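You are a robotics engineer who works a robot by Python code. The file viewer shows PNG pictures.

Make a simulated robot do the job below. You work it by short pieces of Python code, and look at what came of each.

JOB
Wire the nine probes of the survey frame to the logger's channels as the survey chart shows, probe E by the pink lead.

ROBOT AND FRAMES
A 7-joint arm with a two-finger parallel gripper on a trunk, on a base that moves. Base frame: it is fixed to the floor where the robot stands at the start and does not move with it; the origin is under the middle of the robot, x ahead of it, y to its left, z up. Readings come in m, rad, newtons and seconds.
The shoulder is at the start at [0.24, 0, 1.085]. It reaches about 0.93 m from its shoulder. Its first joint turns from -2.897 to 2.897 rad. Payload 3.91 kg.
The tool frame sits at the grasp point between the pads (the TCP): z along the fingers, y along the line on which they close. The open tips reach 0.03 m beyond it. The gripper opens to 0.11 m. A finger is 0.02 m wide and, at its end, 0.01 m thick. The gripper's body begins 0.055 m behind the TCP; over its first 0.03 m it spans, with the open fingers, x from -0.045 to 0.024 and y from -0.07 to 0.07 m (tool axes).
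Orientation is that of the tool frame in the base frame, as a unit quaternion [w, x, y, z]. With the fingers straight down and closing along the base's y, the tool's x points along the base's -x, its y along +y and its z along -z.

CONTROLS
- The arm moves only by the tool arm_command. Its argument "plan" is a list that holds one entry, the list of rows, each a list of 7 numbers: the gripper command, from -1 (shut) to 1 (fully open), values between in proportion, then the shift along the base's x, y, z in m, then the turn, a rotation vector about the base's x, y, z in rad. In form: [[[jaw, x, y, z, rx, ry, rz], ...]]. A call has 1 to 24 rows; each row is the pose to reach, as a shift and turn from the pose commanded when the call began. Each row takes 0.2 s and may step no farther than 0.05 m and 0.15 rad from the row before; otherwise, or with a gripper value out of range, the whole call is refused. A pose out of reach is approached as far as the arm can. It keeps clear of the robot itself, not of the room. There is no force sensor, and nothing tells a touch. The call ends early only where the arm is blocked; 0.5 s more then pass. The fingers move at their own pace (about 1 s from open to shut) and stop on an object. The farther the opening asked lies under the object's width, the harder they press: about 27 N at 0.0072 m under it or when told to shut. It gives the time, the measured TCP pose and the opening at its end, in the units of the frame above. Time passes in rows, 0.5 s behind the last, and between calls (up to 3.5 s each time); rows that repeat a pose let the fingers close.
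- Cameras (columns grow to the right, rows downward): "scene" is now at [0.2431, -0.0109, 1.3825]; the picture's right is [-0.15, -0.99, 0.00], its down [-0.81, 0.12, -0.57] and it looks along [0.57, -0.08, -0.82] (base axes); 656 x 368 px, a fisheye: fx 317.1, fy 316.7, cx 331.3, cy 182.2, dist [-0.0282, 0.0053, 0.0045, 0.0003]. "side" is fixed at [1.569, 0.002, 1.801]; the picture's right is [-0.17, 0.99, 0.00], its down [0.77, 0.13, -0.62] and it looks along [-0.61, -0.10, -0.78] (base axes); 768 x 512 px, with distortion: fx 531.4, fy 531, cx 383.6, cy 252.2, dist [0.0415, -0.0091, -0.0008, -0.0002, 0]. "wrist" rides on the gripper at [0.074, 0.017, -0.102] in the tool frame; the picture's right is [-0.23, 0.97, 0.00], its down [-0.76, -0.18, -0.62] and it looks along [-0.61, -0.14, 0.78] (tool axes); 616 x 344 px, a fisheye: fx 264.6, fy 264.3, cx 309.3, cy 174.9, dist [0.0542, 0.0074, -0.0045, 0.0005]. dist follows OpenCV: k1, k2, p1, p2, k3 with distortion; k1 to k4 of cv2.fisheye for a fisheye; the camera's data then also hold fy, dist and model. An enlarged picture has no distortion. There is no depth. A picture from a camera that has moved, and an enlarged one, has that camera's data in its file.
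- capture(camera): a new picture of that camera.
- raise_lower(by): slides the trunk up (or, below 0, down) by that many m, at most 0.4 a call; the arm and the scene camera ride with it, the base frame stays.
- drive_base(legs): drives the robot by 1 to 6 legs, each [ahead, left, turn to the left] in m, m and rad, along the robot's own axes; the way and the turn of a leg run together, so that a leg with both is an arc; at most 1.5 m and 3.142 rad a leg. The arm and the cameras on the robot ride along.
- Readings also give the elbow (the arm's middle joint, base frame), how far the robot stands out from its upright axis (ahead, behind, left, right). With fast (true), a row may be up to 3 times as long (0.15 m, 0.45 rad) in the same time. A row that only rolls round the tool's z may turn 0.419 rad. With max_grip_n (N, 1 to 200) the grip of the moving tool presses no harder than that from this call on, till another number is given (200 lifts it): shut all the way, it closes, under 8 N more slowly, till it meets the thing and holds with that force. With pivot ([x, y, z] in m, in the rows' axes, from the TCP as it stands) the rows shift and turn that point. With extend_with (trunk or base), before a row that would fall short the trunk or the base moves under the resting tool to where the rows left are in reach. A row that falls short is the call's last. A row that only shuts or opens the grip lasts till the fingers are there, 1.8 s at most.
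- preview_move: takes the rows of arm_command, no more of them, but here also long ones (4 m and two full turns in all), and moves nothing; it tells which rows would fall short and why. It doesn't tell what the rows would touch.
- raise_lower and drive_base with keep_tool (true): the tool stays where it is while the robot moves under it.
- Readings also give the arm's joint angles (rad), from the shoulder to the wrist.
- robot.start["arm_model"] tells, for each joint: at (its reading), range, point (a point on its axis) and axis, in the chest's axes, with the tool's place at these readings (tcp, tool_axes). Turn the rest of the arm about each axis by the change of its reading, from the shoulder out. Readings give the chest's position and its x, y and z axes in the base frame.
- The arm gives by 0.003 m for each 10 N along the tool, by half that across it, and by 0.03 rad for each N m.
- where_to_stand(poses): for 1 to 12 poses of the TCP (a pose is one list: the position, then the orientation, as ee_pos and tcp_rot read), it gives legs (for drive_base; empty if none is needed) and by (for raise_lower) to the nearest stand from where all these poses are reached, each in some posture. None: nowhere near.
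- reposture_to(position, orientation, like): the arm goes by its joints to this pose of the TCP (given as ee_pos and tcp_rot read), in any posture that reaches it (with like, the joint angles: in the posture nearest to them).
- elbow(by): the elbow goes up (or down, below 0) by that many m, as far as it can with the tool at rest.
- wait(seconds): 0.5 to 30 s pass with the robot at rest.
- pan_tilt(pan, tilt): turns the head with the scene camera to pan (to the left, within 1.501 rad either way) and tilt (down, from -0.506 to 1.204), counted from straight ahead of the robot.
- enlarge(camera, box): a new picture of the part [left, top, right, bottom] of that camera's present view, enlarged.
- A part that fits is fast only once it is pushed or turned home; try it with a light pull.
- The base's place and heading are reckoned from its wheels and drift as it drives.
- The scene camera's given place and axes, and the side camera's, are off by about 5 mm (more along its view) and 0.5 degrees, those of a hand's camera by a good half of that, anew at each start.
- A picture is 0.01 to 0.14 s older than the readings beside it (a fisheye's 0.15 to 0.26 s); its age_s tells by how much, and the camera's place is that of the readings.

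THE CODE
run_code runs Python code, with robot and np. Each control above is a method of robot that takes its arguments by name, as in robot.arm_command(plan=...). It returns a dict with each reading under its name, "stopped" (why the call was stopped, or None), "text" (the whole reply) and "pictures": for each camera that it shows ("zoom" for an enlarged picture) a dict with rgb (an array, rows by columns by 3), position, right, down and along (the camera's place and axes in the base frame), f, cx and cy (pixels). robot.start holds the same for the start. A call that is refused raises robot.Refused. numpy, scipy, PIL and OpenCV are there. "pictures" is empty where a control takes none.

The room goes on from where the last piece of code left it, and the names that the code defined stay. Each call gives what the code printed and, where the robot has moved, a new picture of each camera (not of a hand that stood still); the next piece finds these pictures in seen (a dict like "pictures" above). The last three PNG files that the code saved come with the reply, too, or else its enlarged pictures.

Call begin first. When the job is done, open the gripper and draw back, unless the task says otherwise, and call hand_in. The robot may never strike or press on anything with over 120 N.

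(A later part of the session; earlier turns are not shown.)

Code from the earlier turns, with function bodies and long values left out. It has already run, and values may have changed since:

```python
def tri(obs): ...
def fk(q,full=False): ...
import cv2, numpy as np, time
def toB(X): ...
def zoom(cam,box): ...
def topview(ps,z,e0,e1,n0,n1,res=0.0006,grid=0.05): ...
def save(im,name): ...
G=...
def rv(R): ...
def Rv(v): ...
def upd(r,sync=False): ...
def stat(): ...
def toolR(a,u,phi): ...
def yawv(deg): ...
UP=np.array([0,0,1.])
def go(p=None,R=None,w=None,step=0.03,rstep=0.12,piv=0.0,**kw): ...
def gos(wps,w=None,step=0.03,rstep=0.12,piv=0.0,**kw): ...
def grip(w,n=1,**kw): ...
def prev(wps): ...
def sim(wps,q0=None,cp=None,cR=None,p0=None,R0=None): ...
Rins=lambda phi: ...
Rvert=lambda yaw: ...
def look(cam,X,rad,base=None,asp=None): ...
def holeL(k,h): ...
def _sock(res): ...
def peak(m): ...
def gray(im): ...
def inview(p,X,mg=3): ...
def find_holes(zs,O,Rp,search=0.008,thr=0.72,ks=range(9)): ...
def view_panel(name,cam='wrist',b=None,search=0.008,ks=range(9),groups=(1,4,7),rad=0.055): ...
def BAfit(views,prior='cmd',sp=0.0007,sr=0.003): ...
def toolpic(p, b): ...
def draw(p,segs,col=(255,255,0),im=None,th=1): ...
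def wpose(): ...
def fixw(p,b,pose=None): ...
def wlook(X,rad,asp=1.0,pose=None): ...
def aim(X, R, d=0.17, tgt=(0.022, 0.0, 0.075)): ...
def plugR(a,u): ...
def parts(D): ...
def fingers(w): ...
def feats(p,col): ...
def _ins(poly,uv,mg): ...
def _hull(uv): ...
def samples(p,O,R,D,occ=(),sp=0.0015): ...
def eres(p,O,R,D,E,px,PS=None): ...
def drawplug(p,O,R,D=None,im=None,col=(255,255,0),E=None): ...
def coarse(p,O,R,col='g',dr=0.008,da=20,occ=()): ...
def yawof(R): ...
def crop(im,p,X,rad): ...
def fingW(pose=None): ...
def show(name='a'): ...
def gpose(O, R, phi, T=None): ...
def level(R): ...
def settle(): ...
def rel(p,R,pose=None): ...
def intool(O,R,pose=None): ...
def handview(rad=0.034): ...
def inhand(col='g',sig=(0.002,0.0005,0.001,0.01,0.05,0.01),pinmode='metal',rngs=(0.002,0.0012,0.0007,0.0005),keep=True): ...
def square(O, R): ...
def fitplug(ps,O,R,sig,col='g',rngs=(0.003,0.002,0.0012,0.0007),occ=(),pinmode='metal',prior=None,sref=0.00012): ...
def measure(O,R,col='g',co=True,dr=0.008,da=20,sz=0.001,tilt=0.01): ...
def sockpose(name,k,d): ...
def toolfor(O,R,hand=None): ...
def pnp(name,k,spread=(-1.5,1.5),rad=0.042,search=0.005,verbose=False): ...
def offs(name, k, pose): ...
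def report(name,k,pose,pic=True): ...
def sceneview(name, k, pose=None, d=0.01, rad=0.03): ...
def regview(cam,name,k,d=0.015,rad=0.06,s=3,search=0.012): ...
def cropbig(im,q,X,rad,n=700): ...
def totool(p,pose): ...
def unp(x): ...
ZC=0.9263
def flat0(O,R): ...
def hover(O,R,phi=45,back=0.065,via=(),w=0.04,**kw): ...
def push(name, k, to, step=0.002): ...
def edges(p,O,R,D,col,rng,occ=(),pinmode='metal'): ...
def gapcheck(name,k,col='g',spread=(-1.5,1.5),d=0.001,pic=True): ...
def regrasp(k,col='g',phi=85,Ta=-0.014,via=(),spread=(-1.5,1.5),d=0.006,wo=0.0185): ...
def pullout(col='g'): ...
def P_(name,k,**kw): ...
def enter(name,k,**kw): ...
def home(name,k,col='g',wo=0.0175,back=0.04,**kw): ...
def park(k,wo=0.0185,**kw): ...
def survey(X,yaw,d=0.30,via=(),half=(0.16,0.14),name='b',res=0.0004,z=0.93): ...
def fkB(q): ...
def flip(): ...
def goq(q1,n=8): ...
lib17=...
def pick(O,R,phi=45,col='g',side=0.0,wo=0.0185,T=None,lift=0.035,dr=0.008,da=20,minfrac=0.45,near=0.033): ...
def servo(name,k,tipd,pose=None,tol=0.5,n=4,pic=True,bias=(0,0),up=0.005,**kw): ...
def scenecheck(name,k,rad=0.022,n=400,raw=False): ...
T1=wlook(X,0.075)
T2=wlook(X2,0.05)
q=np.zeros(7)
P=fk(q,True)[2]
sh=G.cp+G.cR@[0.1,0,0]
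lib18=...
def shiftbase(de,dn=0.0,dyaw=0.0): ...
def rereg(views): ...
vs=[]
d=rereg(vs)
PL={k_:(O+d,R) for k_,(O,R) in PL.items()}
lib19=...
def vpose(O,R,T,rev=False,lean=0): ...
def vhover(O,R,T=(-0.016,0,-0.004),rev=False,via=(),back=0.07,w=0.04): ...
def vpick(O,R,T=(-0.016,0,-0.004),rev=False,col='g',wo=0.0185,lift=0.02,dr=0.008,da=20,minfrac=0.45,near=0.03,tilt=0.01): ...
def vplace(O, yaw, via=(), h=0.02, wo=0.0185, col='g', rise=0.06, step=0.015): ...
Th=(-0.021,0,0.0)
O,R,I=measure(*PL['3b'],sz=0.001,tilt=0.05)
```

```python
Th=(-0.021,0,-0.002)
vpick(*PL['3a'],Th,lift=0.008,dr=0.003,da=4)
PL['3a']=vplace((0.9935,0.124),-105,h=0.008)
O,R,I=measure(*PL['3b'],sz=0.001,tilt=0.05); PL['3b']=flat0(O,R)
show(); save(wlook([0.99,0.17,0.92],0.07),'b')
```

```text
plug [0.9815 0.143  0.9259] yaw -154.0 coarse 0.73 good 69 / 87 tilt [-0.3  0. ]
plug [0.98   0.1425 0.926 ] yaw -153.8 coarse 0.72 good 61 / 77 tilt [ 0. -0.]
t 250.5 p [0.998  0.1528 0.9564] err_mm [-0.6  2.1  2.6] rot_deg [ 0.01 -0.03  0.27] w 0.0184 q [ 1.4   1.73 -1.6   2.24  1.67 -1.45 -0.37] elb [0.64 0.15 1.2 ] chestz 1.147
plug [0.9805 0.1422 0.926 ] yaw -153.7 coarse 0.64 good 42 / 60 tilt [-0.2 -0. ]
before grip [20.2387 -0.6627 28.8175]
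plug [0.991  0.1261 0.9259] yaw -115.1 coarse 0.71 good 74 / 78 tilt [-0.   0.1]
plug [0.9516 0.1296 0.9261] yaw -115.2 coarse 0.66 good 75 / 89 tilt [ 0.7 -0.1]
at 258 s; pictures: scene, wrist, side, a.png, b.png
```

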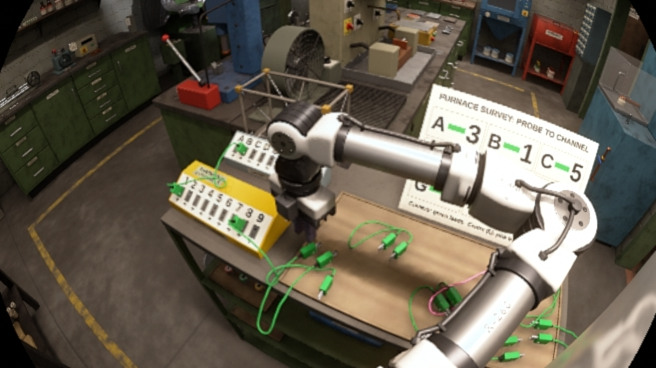

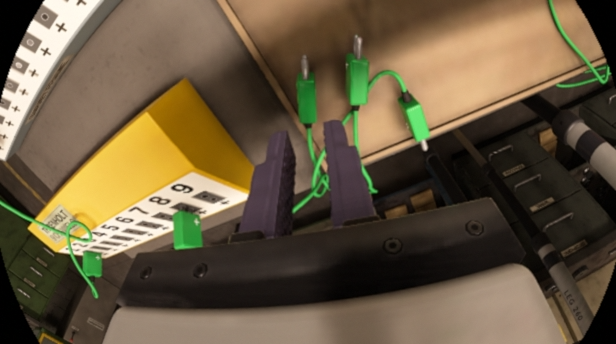

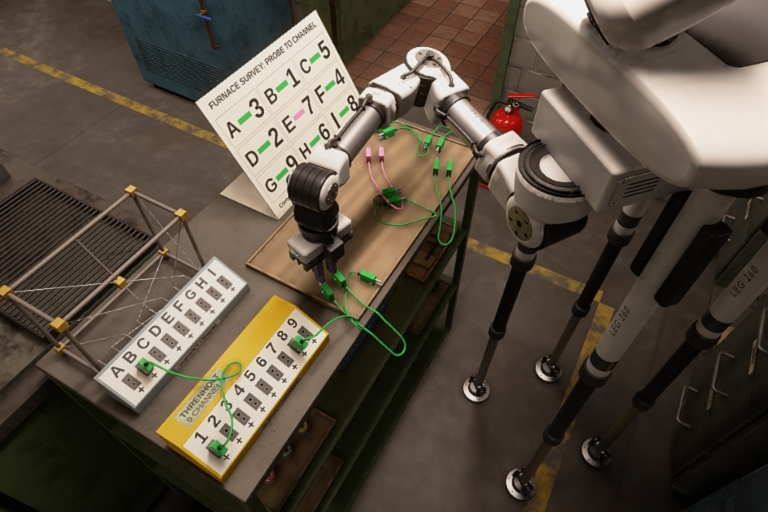

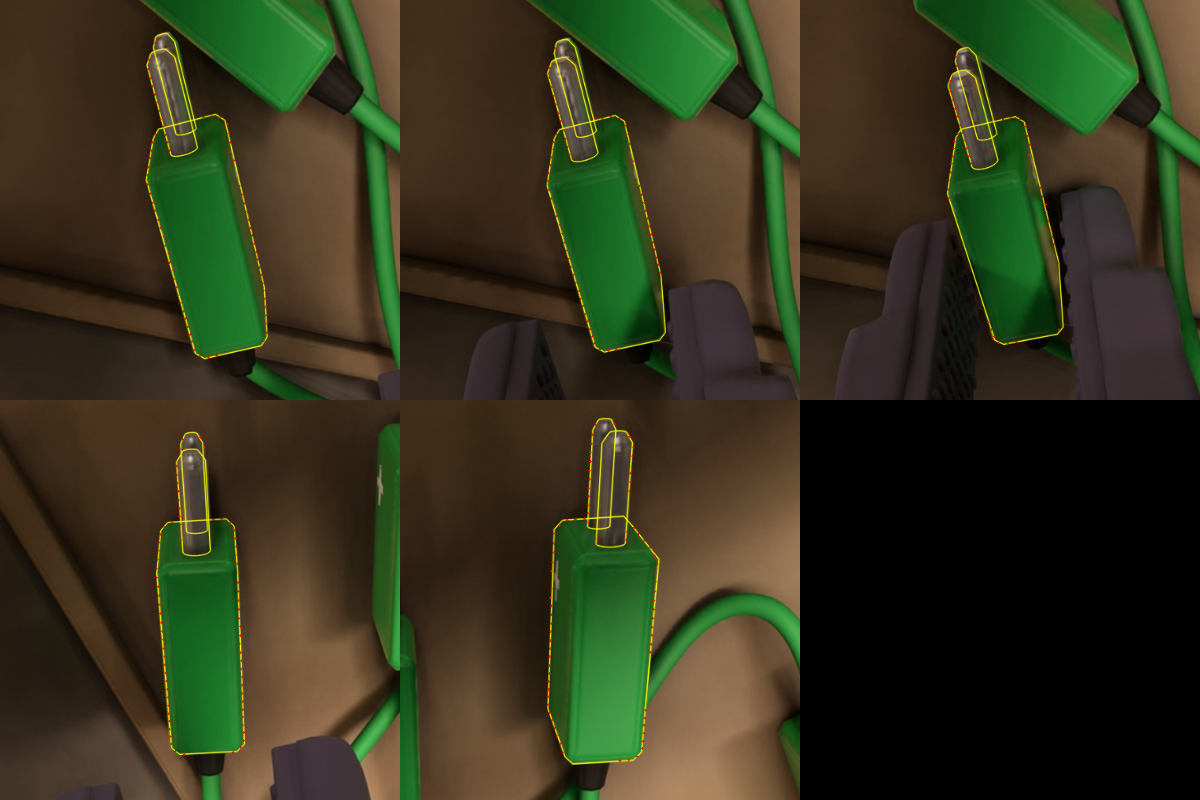

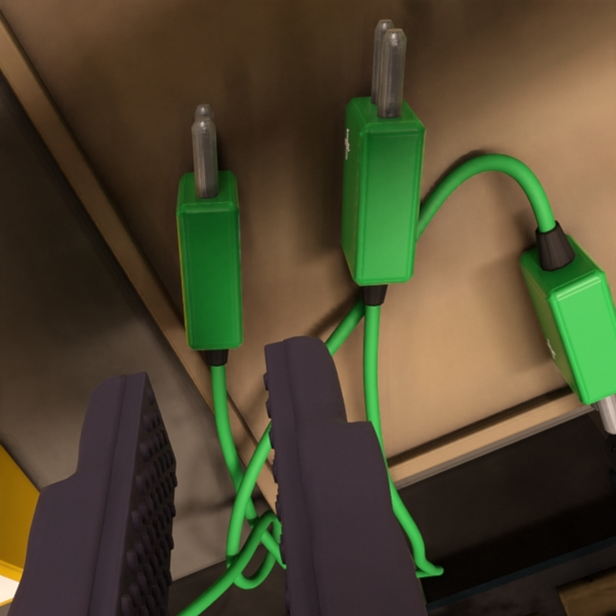

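```python
O,R=PL['3b']; pg,Rg=gpose(O,R,43); H=pg-Rg[:,2]*0.065
print(prev([(H+[0,0,0.03],Rg),(H,Rg),(pg,Rg)])); sim([(H+[0,0,0.03],Rg),(H,Rg),(pg,Rg)])
hover(O,R,43,via=[(G.p+UP*0.02,None)]); stat()
pick(O,R,43,T=np.array([-0.012,0,0.002]),dr=0.004,da=8,lift=0.025); show()
```

```text
every row is in reach
[0.985 0.2   1.023] q [ 1.07  2.05 -1.63  2.52  1.48 -1.83 -0.46] err 0.0 elb [0.76 0.15 1.31] wr [1.04 0.33 1.17]
[0.985 0.2   0.993] q [ 1.02  2.02 -1.74  2.52  1.41 -1.8  -0.4 ] err 0.0 elb [0.77 0.15 1.3 ] wr [1.04 0.33 1.14]
[0.966 0.16  0.946] q [ 1.08  1.97 -1.92  2.49  1.2  -1.71 -0.46] err 0.0 elb [0.75 0.14 1.28] wr [1.03 0.29 1.1 ]
t 260.8 p [0.9858 0.2011 0.9954] err_mm [1.1 1.1 2.1] rot_deg [0.12 0.35 0.28] w 0.0401 q [ 1.03  2.   -1.72  2.52  1.41 -1.84 -0.42] elb [0.77 0.14 1.29] chestz 1.147
plug [0.9518 0.1315 0.9248] yaw -114.9 coarse 0.75 good 69 / 74 tilt [ 0.2 -0.1]
plug [0.9516 0.1303 0.9244] yaw -115.1 coarse 0.80 good 62 / 65 tilt [-0.2  0.1]
t 265.1 p [0.9667 0.1592 0.9517] err_mm [1.4 0.4 1.8] rot_deg [0.11 0.66 0.16] w 0.0187 q [ 1.1   1.95 -1.88  2.48  1.21 -1.75 -0.49] elb [0.74 0.14 1.27] chestz 1.147
plug [0.9507 0.1306 0.9244] yaw -115.0 coarse 0.70 good 47 / 47 tilt [-0.3 -0.2]
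before grip [ 5.5178  1.8581 41.2747]
in hand [ 5.8    -0.2363 40.504 ] phi 42.2 d [-0.32  0.16  0.58 -0.06 -0.62  0.26] sd [0.19 0.1  0.51 0.24 0.66 0.19] good 24 / 24 w 0.0119
at 268 s; pictures: scene, wrist, side, a.png
```

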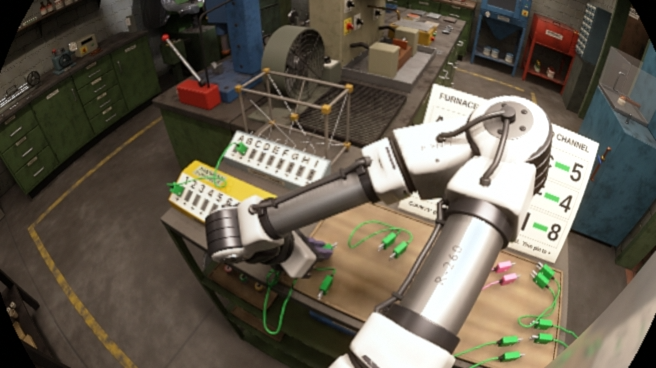

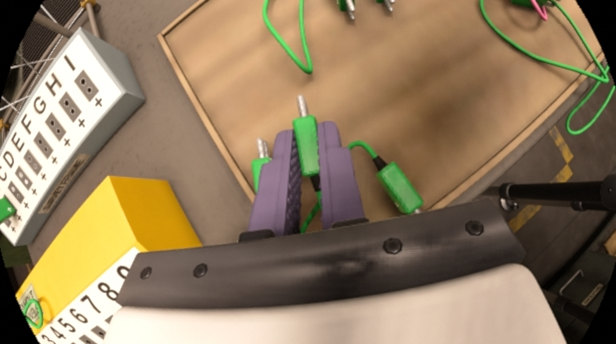

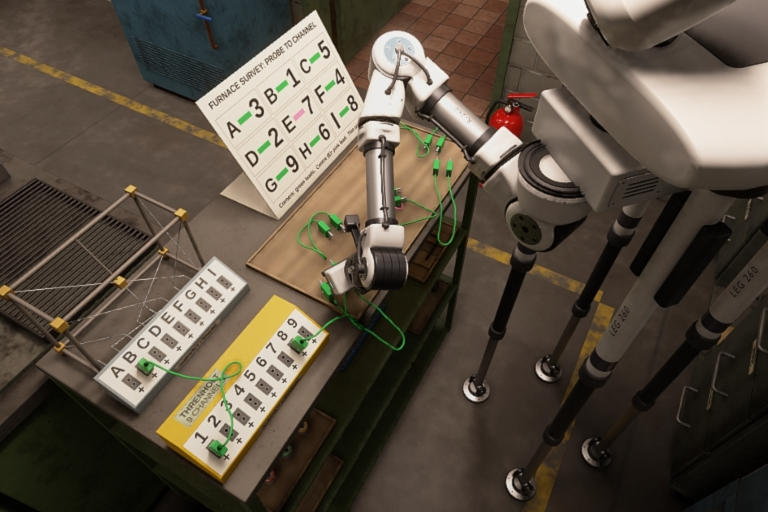

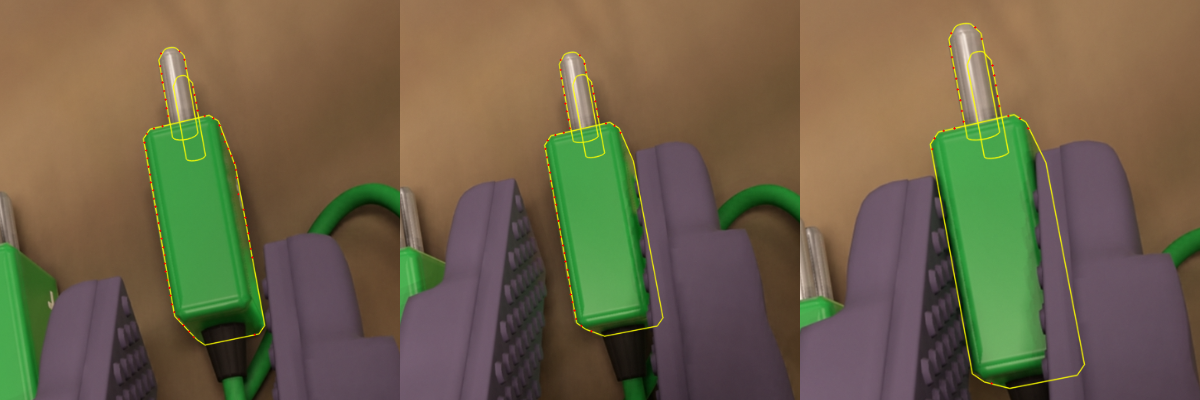

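```python
k=4; sp=dict(spread=(-1.5,1.5))
p,Rt=toolfor(*sockpose('L',k,0.030))
W=[([0.99,0.19,1.05],toolR(yawv(-110),UP,25)),([1.08,0.225,1.085],Rv(0.7*rv(Rt@G.R.T))@G.R),([1.20,0.22,1.075],Rt),(p+[0,0.012,0.022],Rt),(p,Rt)]
gos(W,step=0.018,rstep=0.1); settle(); stat()
servo('L',k,0.003,None,**sp); scenecheck('L',k,raw=True); show()
```

```text
t 273.3 p [1.2322 0.1798 1.0224] err_mm [2.2 2.9 2.4] rot_deg [-0.17  0.06  0.14] w 0.0119 q [ 0.72  1.64 -1.45  1.54  1.95 -1.66 -1.43] elb [0.87 0.12 1.17] chestz 1.14
tip [ 0.16 -0.36  2.41] ang [ 0.1 -0.   0. ] holes 8 rms 0.02 sd [0.09 0.08 0.16]
tip [ 0.16 -0.36  2.41] ang [ 0.1 -0.   0. ] holes 8 rms 0.02 sd [0.09 0.08 0.16]
scene reg [(1, 0), (1, 1), (5, 0), (5, 1)] [-0.453   1.0566 -1.0288] [0.1408 0.0679 0.1532]
at 275 s; pictures: scene, wrist, side, a.png
```

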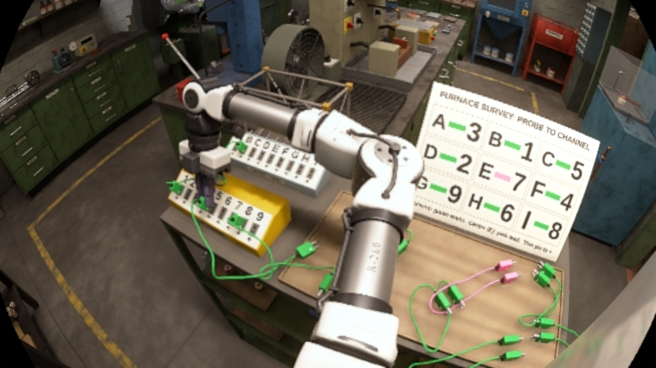

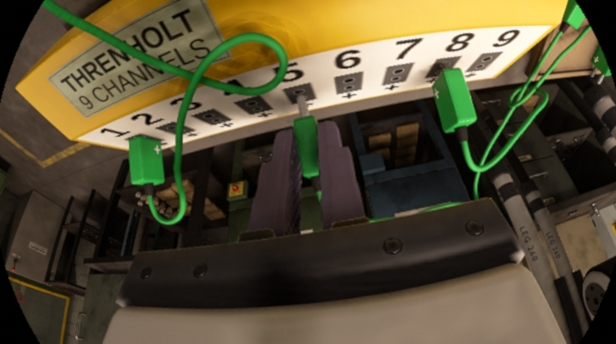

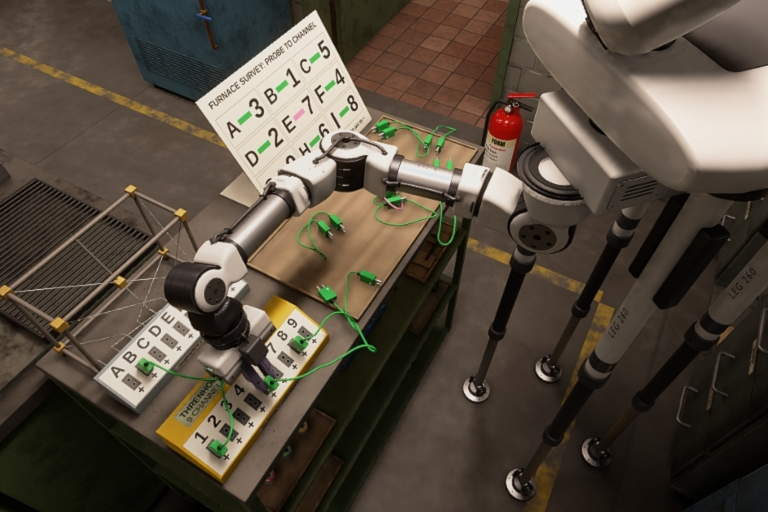

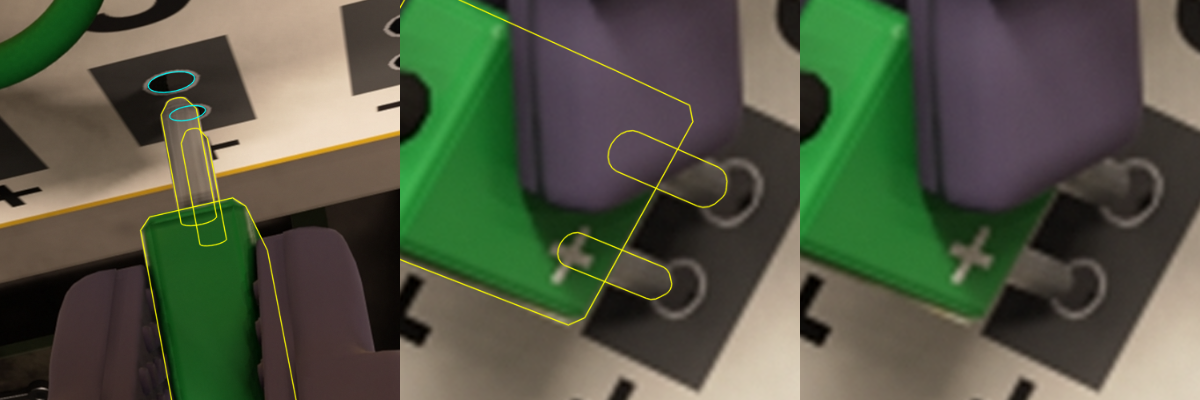

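```python
park(k,**sp)
O,R=PL['4b']; O=O+[-0.001,-0.001,0]
pg,Rg=gpose(O,R,44); H=pg-Rg[:,2]*0.065
via=[(G.p+UP*0.05,None),([1.08,0.16,1.11],Rvert(200)),([0.98,0.15,1.09],Rvert(125))]
sim(via+[(H+[0,0,0.03],Rg),(H,Rg),(pg,Rg)])
hover(O,R,44,via=via); stat()
pick(O,R,44,dr=0.012,da=24); show()
```

```text
cmd 5.5 tip [ 0.05 -0.18 -5.3 ] ang [ 0.   0.3 -0. ] holes 8 rms 0.02 sd [0.09 0.08 0.15]
tip [ 0.03 -0.38 -9.37] ang [ 0.   0.1 -0. ] holes 4 rms 0.01 sd [0.32 0.13 0.59]
[1.227 0.15  1.085] q [ 0.72  1.71 -1.37  1.42  2.   -1.77 -1.49] err 0.0 elb [0.88 0.12 1.2 ] wr [1.23 0.09 1.28]
[1.08 0.16 1.11] q [ 1.18  1.96 -1.35  1.98  2.01 -1.6  -0.24] err 0.0 elb [0.72 0.15 1.29] wr [1.08 0.16 1.31]
[0.98 0.15 1.09] q [ 1.53  2.08 -1.38  2.17  2.09 -1.44  0.87] err 0.0 elb [0.63 0.21 1.32] wr [0.98 0.15 1.3 ]
[0.937 0.134 1.022] q [ 1.38  1.94 -1.81  1.79  2.53 -1.71  0.96] err 0.0 elb [0.65 0.17 1.27] wr [ 0.96 -0.01  1.17]
[0.937 0.134 0.992] q [ 1.36  1.9  -1.86  1.79  2.49 -1.67  0.95] err 0.0 elb [0.65 0.16 1.25] wr [ 0.96 -0.01  1.14]
[0.931 0.178 0.945] q [ 1.4   1.86 -1.92  1.94  2.42 -1.53  0.99] err 0.0 elb [0.64 0.16 1.23] wr [0.95 0.04 1.09]
t 288.3 p [0.9377 0.1357 0.9918] err_mm [ 0.9  2.1 -0.3] rot_deg [ 0.13 -0.37 -0.1 ] w 0.0398 q [ 1.41  1.68 -1.66  1.8   2.35 -1.82  1.12] elb [0.64 0.16 1.18] chestz 1.139
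plug [0.9269 0.2092 0.9263] yaw 91.6 coarse 0.57 good 64 / 77 tilt [-0.3  0.1]
plug [0.9271 0.2095 0.9262] yaw 91.6 coarse 0.69 good 51 / 66 tilt [ 0. -0.]
t 292.6 p [0.9267 0.1766 0.946 ] err_mm [-0.4  2.7  1.4] rot_deg [ 0.26 -0.64 -0.27] w 0.0188 q [ 1.51  1.63 -1.73  1.95  2.29 -1.66  1.21] elb [0.6  0.17 1.16] chestz 1.139
plug [0.928  0.2104 0.9259] yaw 91.3 coarse 0.61 good 39 / 51 tilt [-0.1  0.1]
before grip [11.7971  2.0527 38.35  ]
in hand [11.6938 -0.2105 37.8591] phi 43.1 d [-0.41  0.12  0.01 -0.11 -0.97  0.33] sd [0.26 0.1  0.59 0.24 0.62 0.2 ] good 23 / 32 w 0.0123
at 295 s; pictures: scene, wrist, side, a.png
```

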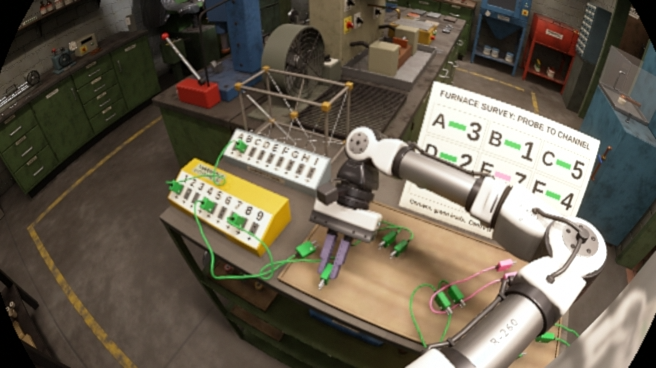

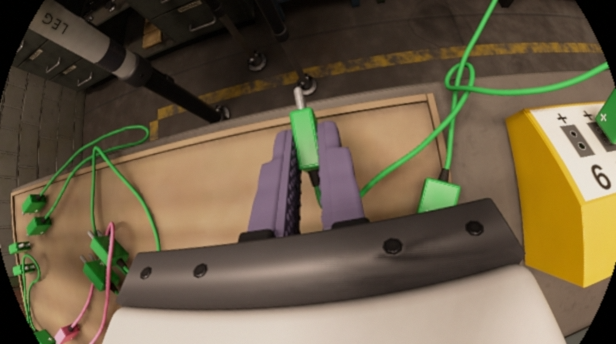

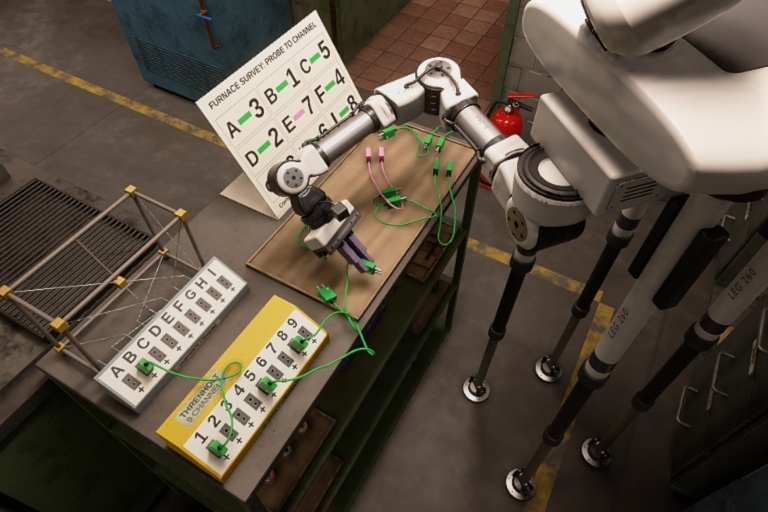

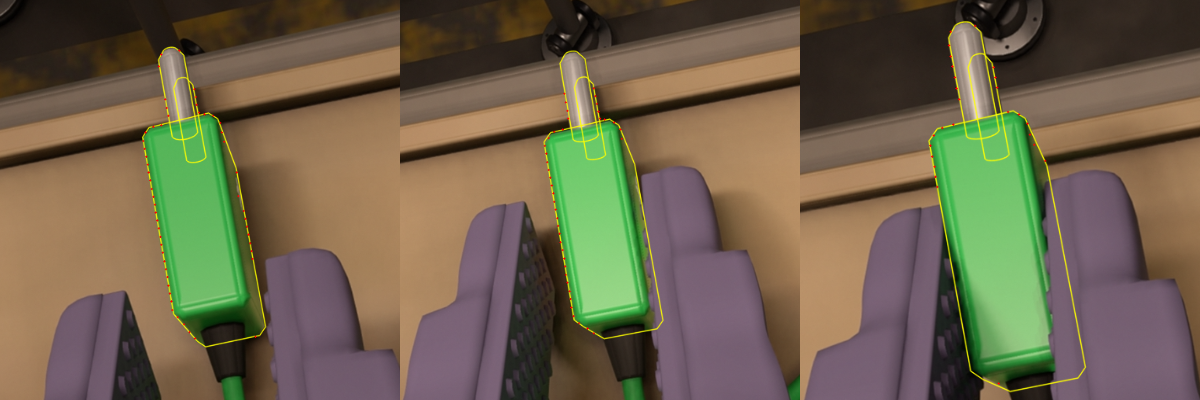

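```python
k=6
p,Rt=toolfor(*sockpose('L',k,0.030))
W=[([0.955,0.18,1.03],toolR(yawv(110),UP,25)),([1.01,0.18,1.06],toolR(yawv(180),UP,5)),([1.08,0.19,1.08],toolR(yawv(250),UP,-10)),([1.165,0.195,1.075],Rt),(p+[0,0.012,0.022],Rt),(p,Rt)]
sim(W); gos(W,step=0.018,rstep=0.1); settle(); stat()
servo('L',k,0.003,None,**sp); scenecheck('L',k,raw=True); show()
```

```text
[0.955 0.18  1.03 ] q [ 1.44  1.81 -1.5   2.08  2.21 -1.7   1.14] err 0.0 elb [0.63 0.17 1.23] wr [0.98 0.1  1.22]
[1.01 0.18 1.06] q [ 1.29  1.73 -1.29  2.19  1.88 -1.79  0.2 ] err 0.0 elb [0.67 0.14 1.21] wr [1.03 0.18 1.26]
[1.08 0.19 1.08] q [ 1.1   1.55 -1.17  2.03  1.89 -1.84 -0.96] err 0.0 elb [0.73 0.12 1.15] wr [1.07 0.16 1.28]
[1.165 0.195 1.075] q [ 0.85  1.55 -1.21  1.75  1.92 -1.86 -1.28] err 0.0 elb [0.83 0.11 1.14] wr [1.16 0.14 1.27]
[1.17  0.197 1.041] q [ 0.85  1.49 -1.25  1.77  1.85 -1.83 -1.29] err 0.0 elb [0.83 0.11 1.12] wr [1.17 0.14 1.24]
[1.17  0.185 1.019] q [ 0.86  1.46 -1.28  1.76  1.81 -1.82 -1.33] err 0.0 elb [0.82 0.11 1.11] wr [1.17 0.13 1.22]
t 304.6 p [1.1704 0.1856 1.0228] err_mm [0.2 0.7 3.5] rot_deg [0.13 0.05 0.25] w 0.0123 q [ 0.88  1.57 -1.38  1.76  1.9  -1.71 -1.37] elb [0.82 0.11 1.15] chestz 1.145
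tip [0.36 0.39 1.81] ang [-0.1  0.1  0.3] holes 4 rms 0.01 sd [0.11 0.1  0.22]
tip [ 0.04 -1.95  2.71] ang [-0.1  0.1  0.3] holes 4 rms 0.01 sd [0.11 0.1  0.22]
tip [-0.53 -0.03  4.17] ang [-0.1  0.1  0.3] holes 4 rms 0.01 sd [0.11 0.1  0.23]
tip [ 0.63 -0.08  2.68] ang [-0.1  0.1  0.3] holes 4 rms 0.01 sd [0.11 0.1  0.22]
tip [ 0.63 -0.08  2.68] ang [-0.1  0.1  0.3] holes 4 rms 0.01 sd [0.11 0.1  0.22]
scene reg [(2, 1), (8, 0), (8, 1)] [-0.066   1.2118 -0.7181] [0.2326 0.0742 0.198 ]
at 310 s; pictures: scene, wrist, side, a.png
```

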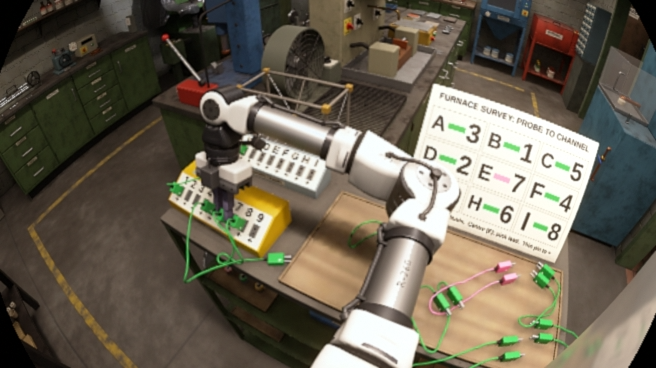

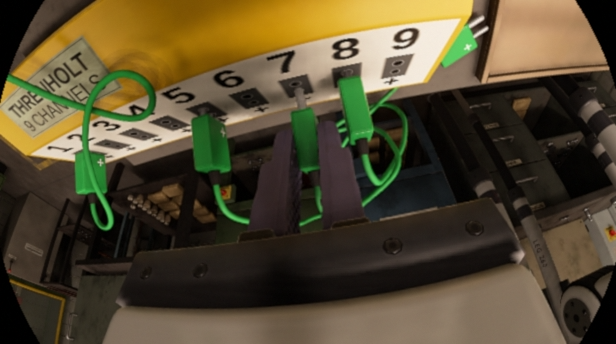

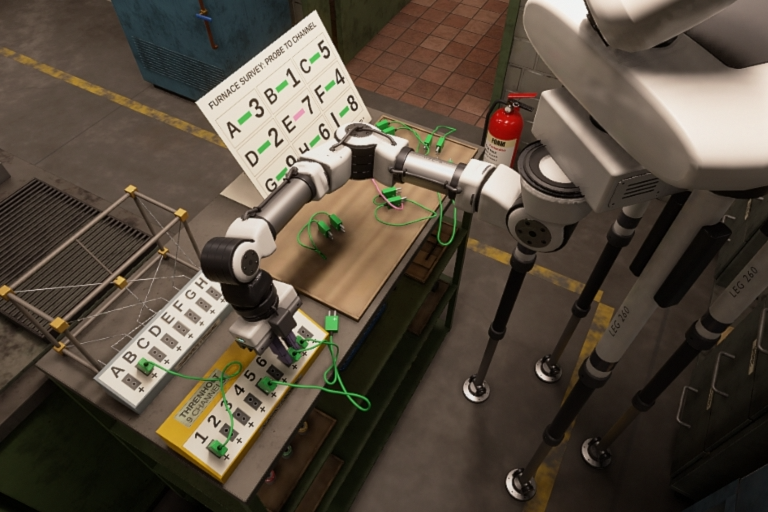

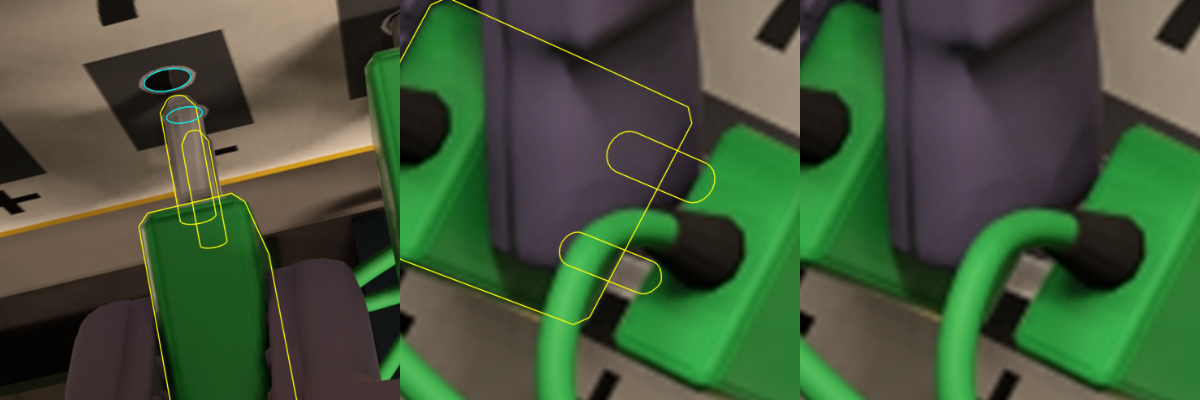

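```python
park(k,wo=0.0175,**sp)
X=np.array([1.06,0.21,0.92]); R=Rvert(-100)
gos([(G.p+UP*0.04,None),(aim(X,R,0.25,tgt=(0.015,0,0.075)),R)],w=0.06); settle(); stat()
T1=wlook(X,0.06); save(T1,'a')
save(topview(T1,0.917,1.0,1.12,0.15,0.27,0.0002,0.01),'b')
save(np.hstack([look('scene',[1.12,0.24,0.94],0.12,asp=1)['rgb'][100:612,:],zoom('side',[270,300,390,420])['rgb'][:,100:668]]),'c')
```

```text
cmd 5.5 tip [-0.23  0.4  -4.52] ang [-0.   0.3  0.2] holes 4 rms 0.01 sd [0.11 0.09 0.21]
tip [-0.2   0.36 -9.02] ang [-0.2  0.2  0.3] holes 4 rms 0.01 sd [0.11 0.09 0.21]
t 317.6 p [1.0523 0.2068 1.0551] err_mm [-1.   0.9  1.2] rot_deg [-0.01  0.16  0.16] w 0.0602 q [ 1.21  1.75 -1.34  2.22  1.86 -1.65 -1.1 ] elb [0.7  0.13 1.22] chestz 1.15
at 318 s; pictures: scene, wrist, side, a.png, b.png, c.png
```

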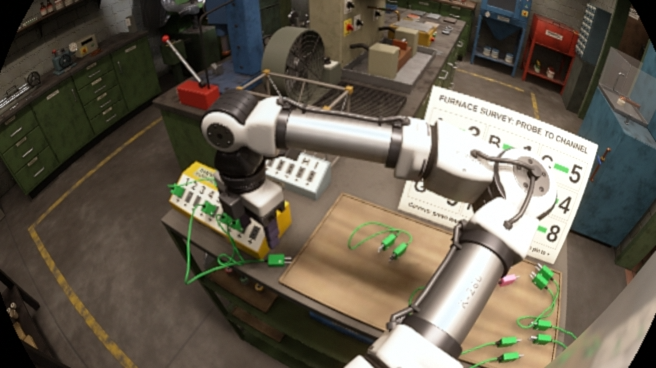

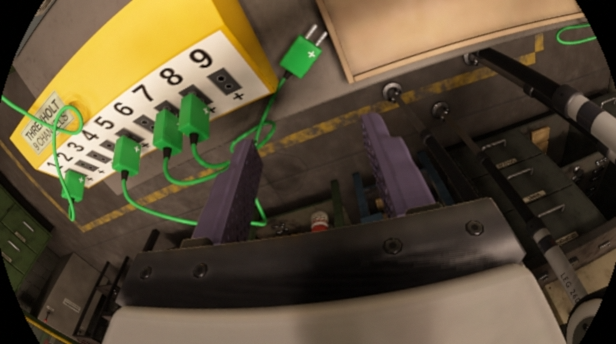

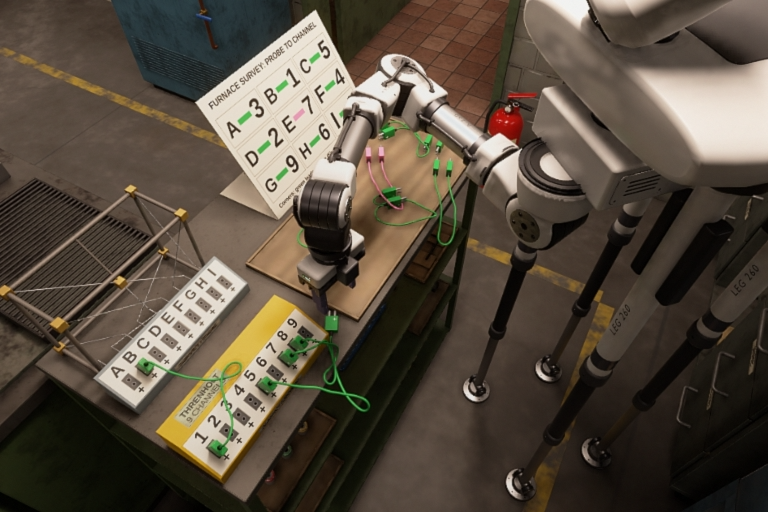

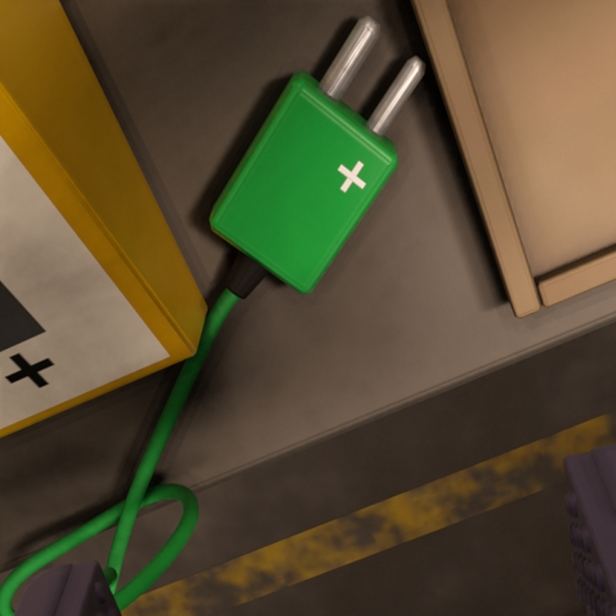

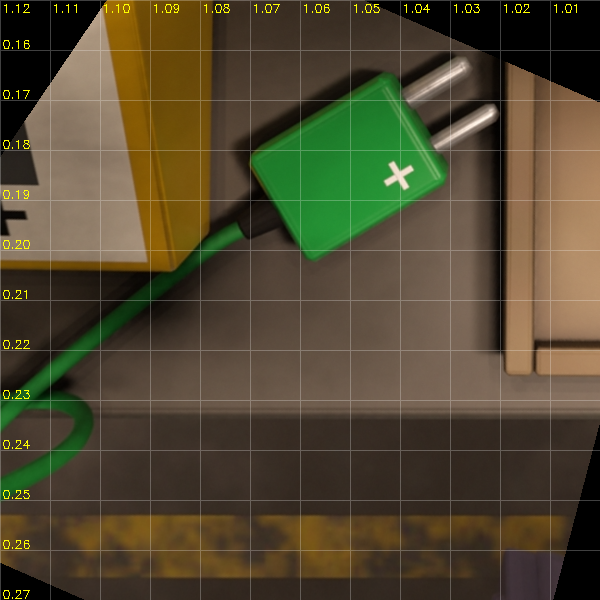

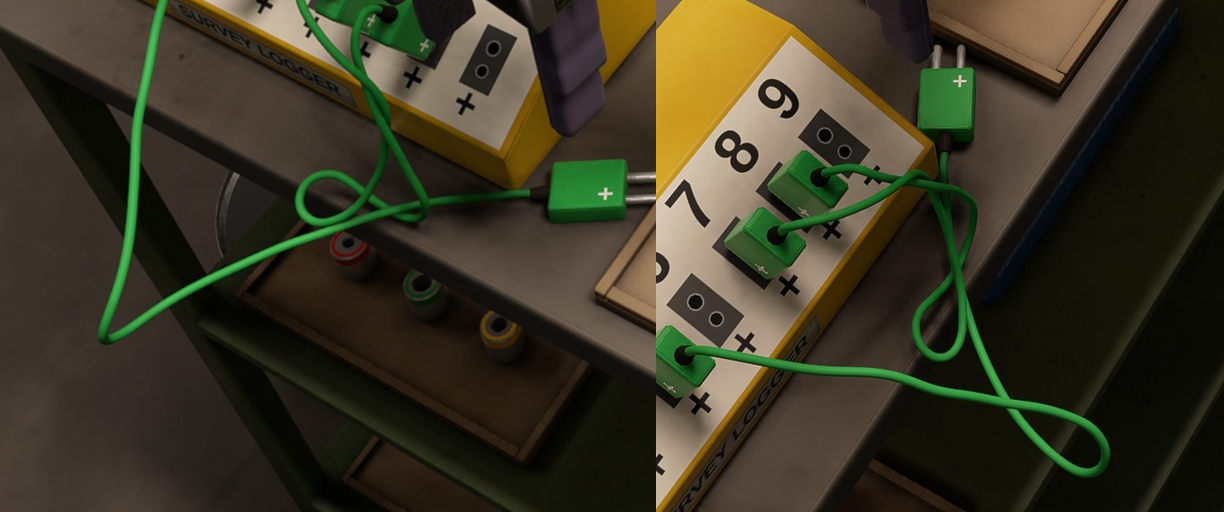

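```python
lib20 = r'''
ZF=0.9140
if not hasattr(G,'zs'): pass
G.floor=ZF
def isflat(R): return abs(R[2,1])>0.7
def level(R):
    a=yawv(yawof(R))
    if isflat(R): w=UP*np.sign(R[2,1]); return np.array([a,w,np.cross(a,w)]).T
    return plugR(a,UP*np.sign(R[2,2]))
def zrest(R): return G.floor+(G.dim[1] if isflat(R) else G.dim[2])/2
def flat0(O,R): return np.array([O[0],O[1],zrest(R)]),level(R)
def flatR(yaw,wz): a=yawv(yaw); w=UP*wz; return np.array([a,w,np.cross(a,w)]).T
def gpose(O,R,phi,T=None):
    if T is None: T=np.array([-0.014,0,-0.0025])
    if abs(R[2,0])<0.3: R=plugR(R[:,0],UP)
    Rt=toolR(R[:,0],R[:,2],phi); return O+R@np.asarray(T)-Rt[:,2]*0.03,Rt
def vpose(O,R,T,rev=False,lean=0):
    R=plugR(R[:,0],UP); a=R[:,0]*(-1 if rev else 1); Rt=toolR(a,UP,lean); return O+R@np.asarray(T)-Rt[:,2]*0.03,Rt
def okw(): return 0.0105<G.w<0.0135 or 0.022<G.w<0.0255
def vplace(O,yaw,via=(),h=0.02,wo=None,col='g',rise=0.06,step=0.015,dz=0.0):
    R0=level(G.R@G.hand[1]); y0=yawof(R0); zc=zrest(R0); wo=wo or (0.031 if isflat(R0) else 0.0185)
    def tp(e_,n_,hh,y): return toolfor(np.array([e_,n_,zc+hh]),Rv([0,0,np.radians(y-y0)])@R0)
    gos([tp(*v) for v in via]+[tp(O[0],O[1],h,yaw)],step=step,rstep=0.1)
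    p,Rt=tp(O[0],O[1],0,yaw); p[2]=G.zgrasp-0.0012+dz; go(p,Rt,step=0.006); grip(wo,2); go(G.p+UP*rise,step=0.012); settle()
    O,R,I=measure(np.array([O[0],O[1],zc]),Rv([0,0,np.radians(yaw-y0)])@R0,col,dr=0.008,da=20,sz=0.0007); return flat0(O,R)
'''
lib19=lib19.replace("if not 0.0105<G.w<0.0135:","if not okw():"); lib17=lib17.replace("if not 0.0105<G.w<0.0135:","if not okw():").replace("inhand(col,sig=(0.002,0.00015,0.001,0.005,0.015,0.005))","inhand(col,sig=(0.002,0.001,0.00015,0.005,0.005,0.015) if isflat(R) else (0.002,0.00015,0.001,0.005,0.015,0.005))")
exec(lib17); exec(lib19); exec(lib20)
O=np.array([1.0365,0.1755,0.9165]); R=flatR(-148,-1)
s,O,R=coarse(T1,O,R,'g',0.005,8); O,R,I=fitplug(T1,O,R,(.01,.005,.01,.03,.3,.03)); print(O,yawof(R),I['good'],I['tot'],I['sd'],I['x'][3:]*57)
G.floor=0.910; O,R=flat0(O,R); Th=(-0.012,0,-0.003)
vhover(O,R,Th,w=0.045); stat()
O,R,I=measure(O,R,sz=0.003,tilt=0.05); print(I['sd']); PL['3a']=(O,R); show()
```

```text
[1.0363 0.1749 0.9138] -149.03218924098638 90 126 [0.0001 0.0004 0.     0.0088 0.0026 0.0157] [ 3.675   1.0244 -0.0975]
t 320.4 p [1.0453 0.1811 1.0152] err_mm [-1.3  0.1  1.8] rot_deg [0.21 0.1  0.17] w 0.0453 q [ 1.25  1.78 -1.48  2.2   1.8  -1.52 -0.33] elb [0.69 0.14 1.23] chestz 1.15
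plug [1.0363 0.1765 0.9139] yaw -149.2 coarse 0.67 good 95 / 108 tilt [-1.3  0.2]
[0.0002 0.0004 0.     0.0078 0.0019 0.0147]
at 320 s; pictures: scene, wrist, side, a.png
```

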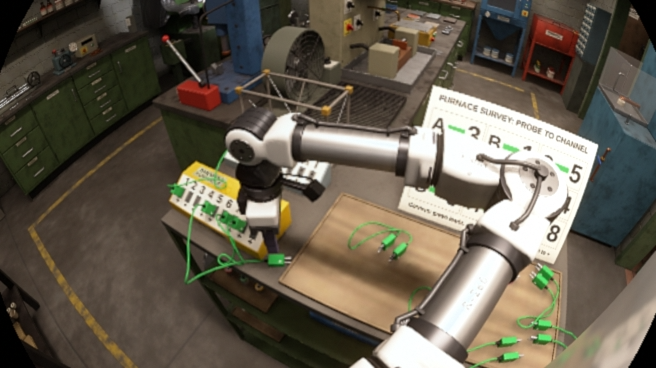

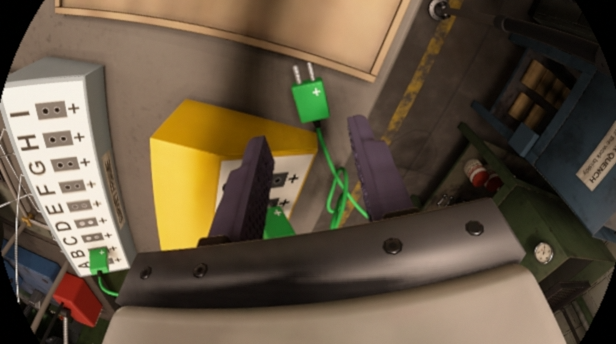

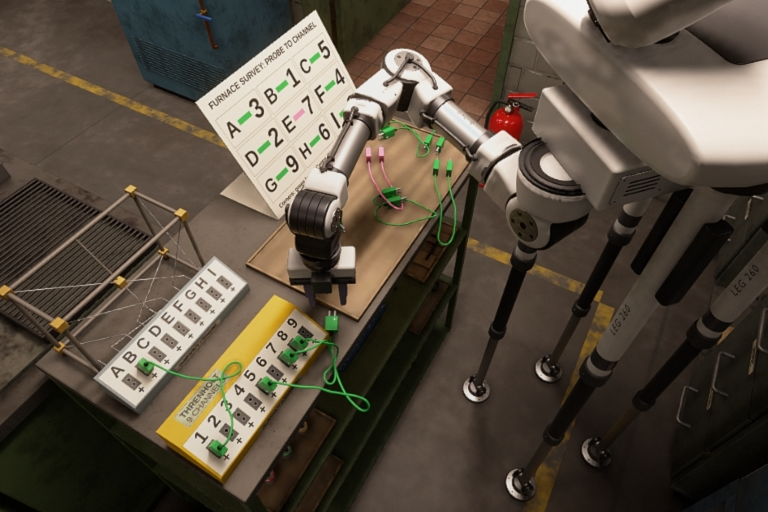

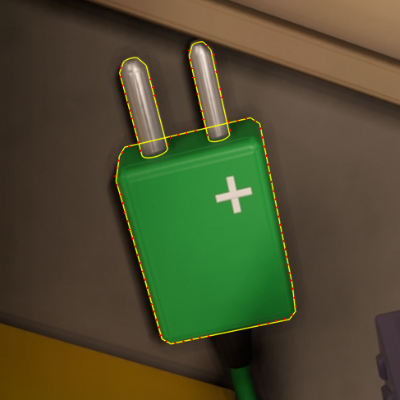

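```python
G.floor=0.9078
O,R=flat0(*PL['3a'])
vpick(O,R,Th,wo=0.031,lift=0.022,dr=0.003,da=4,near=0.025); stat()
G.floor=ZF
PL['3a']=vplace((0.925,0.16),-160,h=0.016,dz=0.0062)
show()
```

```text
plug [1.0363 0.1764 0.9132] yaw -148.9 coarse 0.68 good 92 / 111 tilt [-0.9 -0.3]
plug [1.0362 0.1756 0.9132] yaw -148.6 coarse 0.69 good 90 / 107 tilt [-0.7 -0.3]
t 325.0 p [1.0446 0.1828 0.9419] err_mm [-1.2  1.9  1.3] rot_deg [0.51 0.12 0.26] w 0.0309 q [ 1.24  1.7  -1.64  2.23  1.64 -1.44 -0.31] elb [0.69 0.13 1.19] chestz 1.15
plug [1.036  0.1749 0.9132] yaw -148.7 coarse 0.69 good 73 / 89 tilt [-0.2  0.1]
before grip [11.5116 -1.1536 27.024 ]
t 327.1 p [1.0469 0.1818 0.9641] err_mm [1.1 0.9 1.5] rot_deg [0.51 0.12 0.26] w 0.0239 q [ 1.24  1.73 -1.6   2.22  1.69 -1.46 -0.32] elb [0.69 0.13 1.21] chestz 1.151
plug [0.9244 0.1613 0.9198] yaw -160.5 coarse 0.76 good 94 / 109 tilt [-0.3  0.5]
at 333 s; pictures: scene, wrist, side, a.png
```

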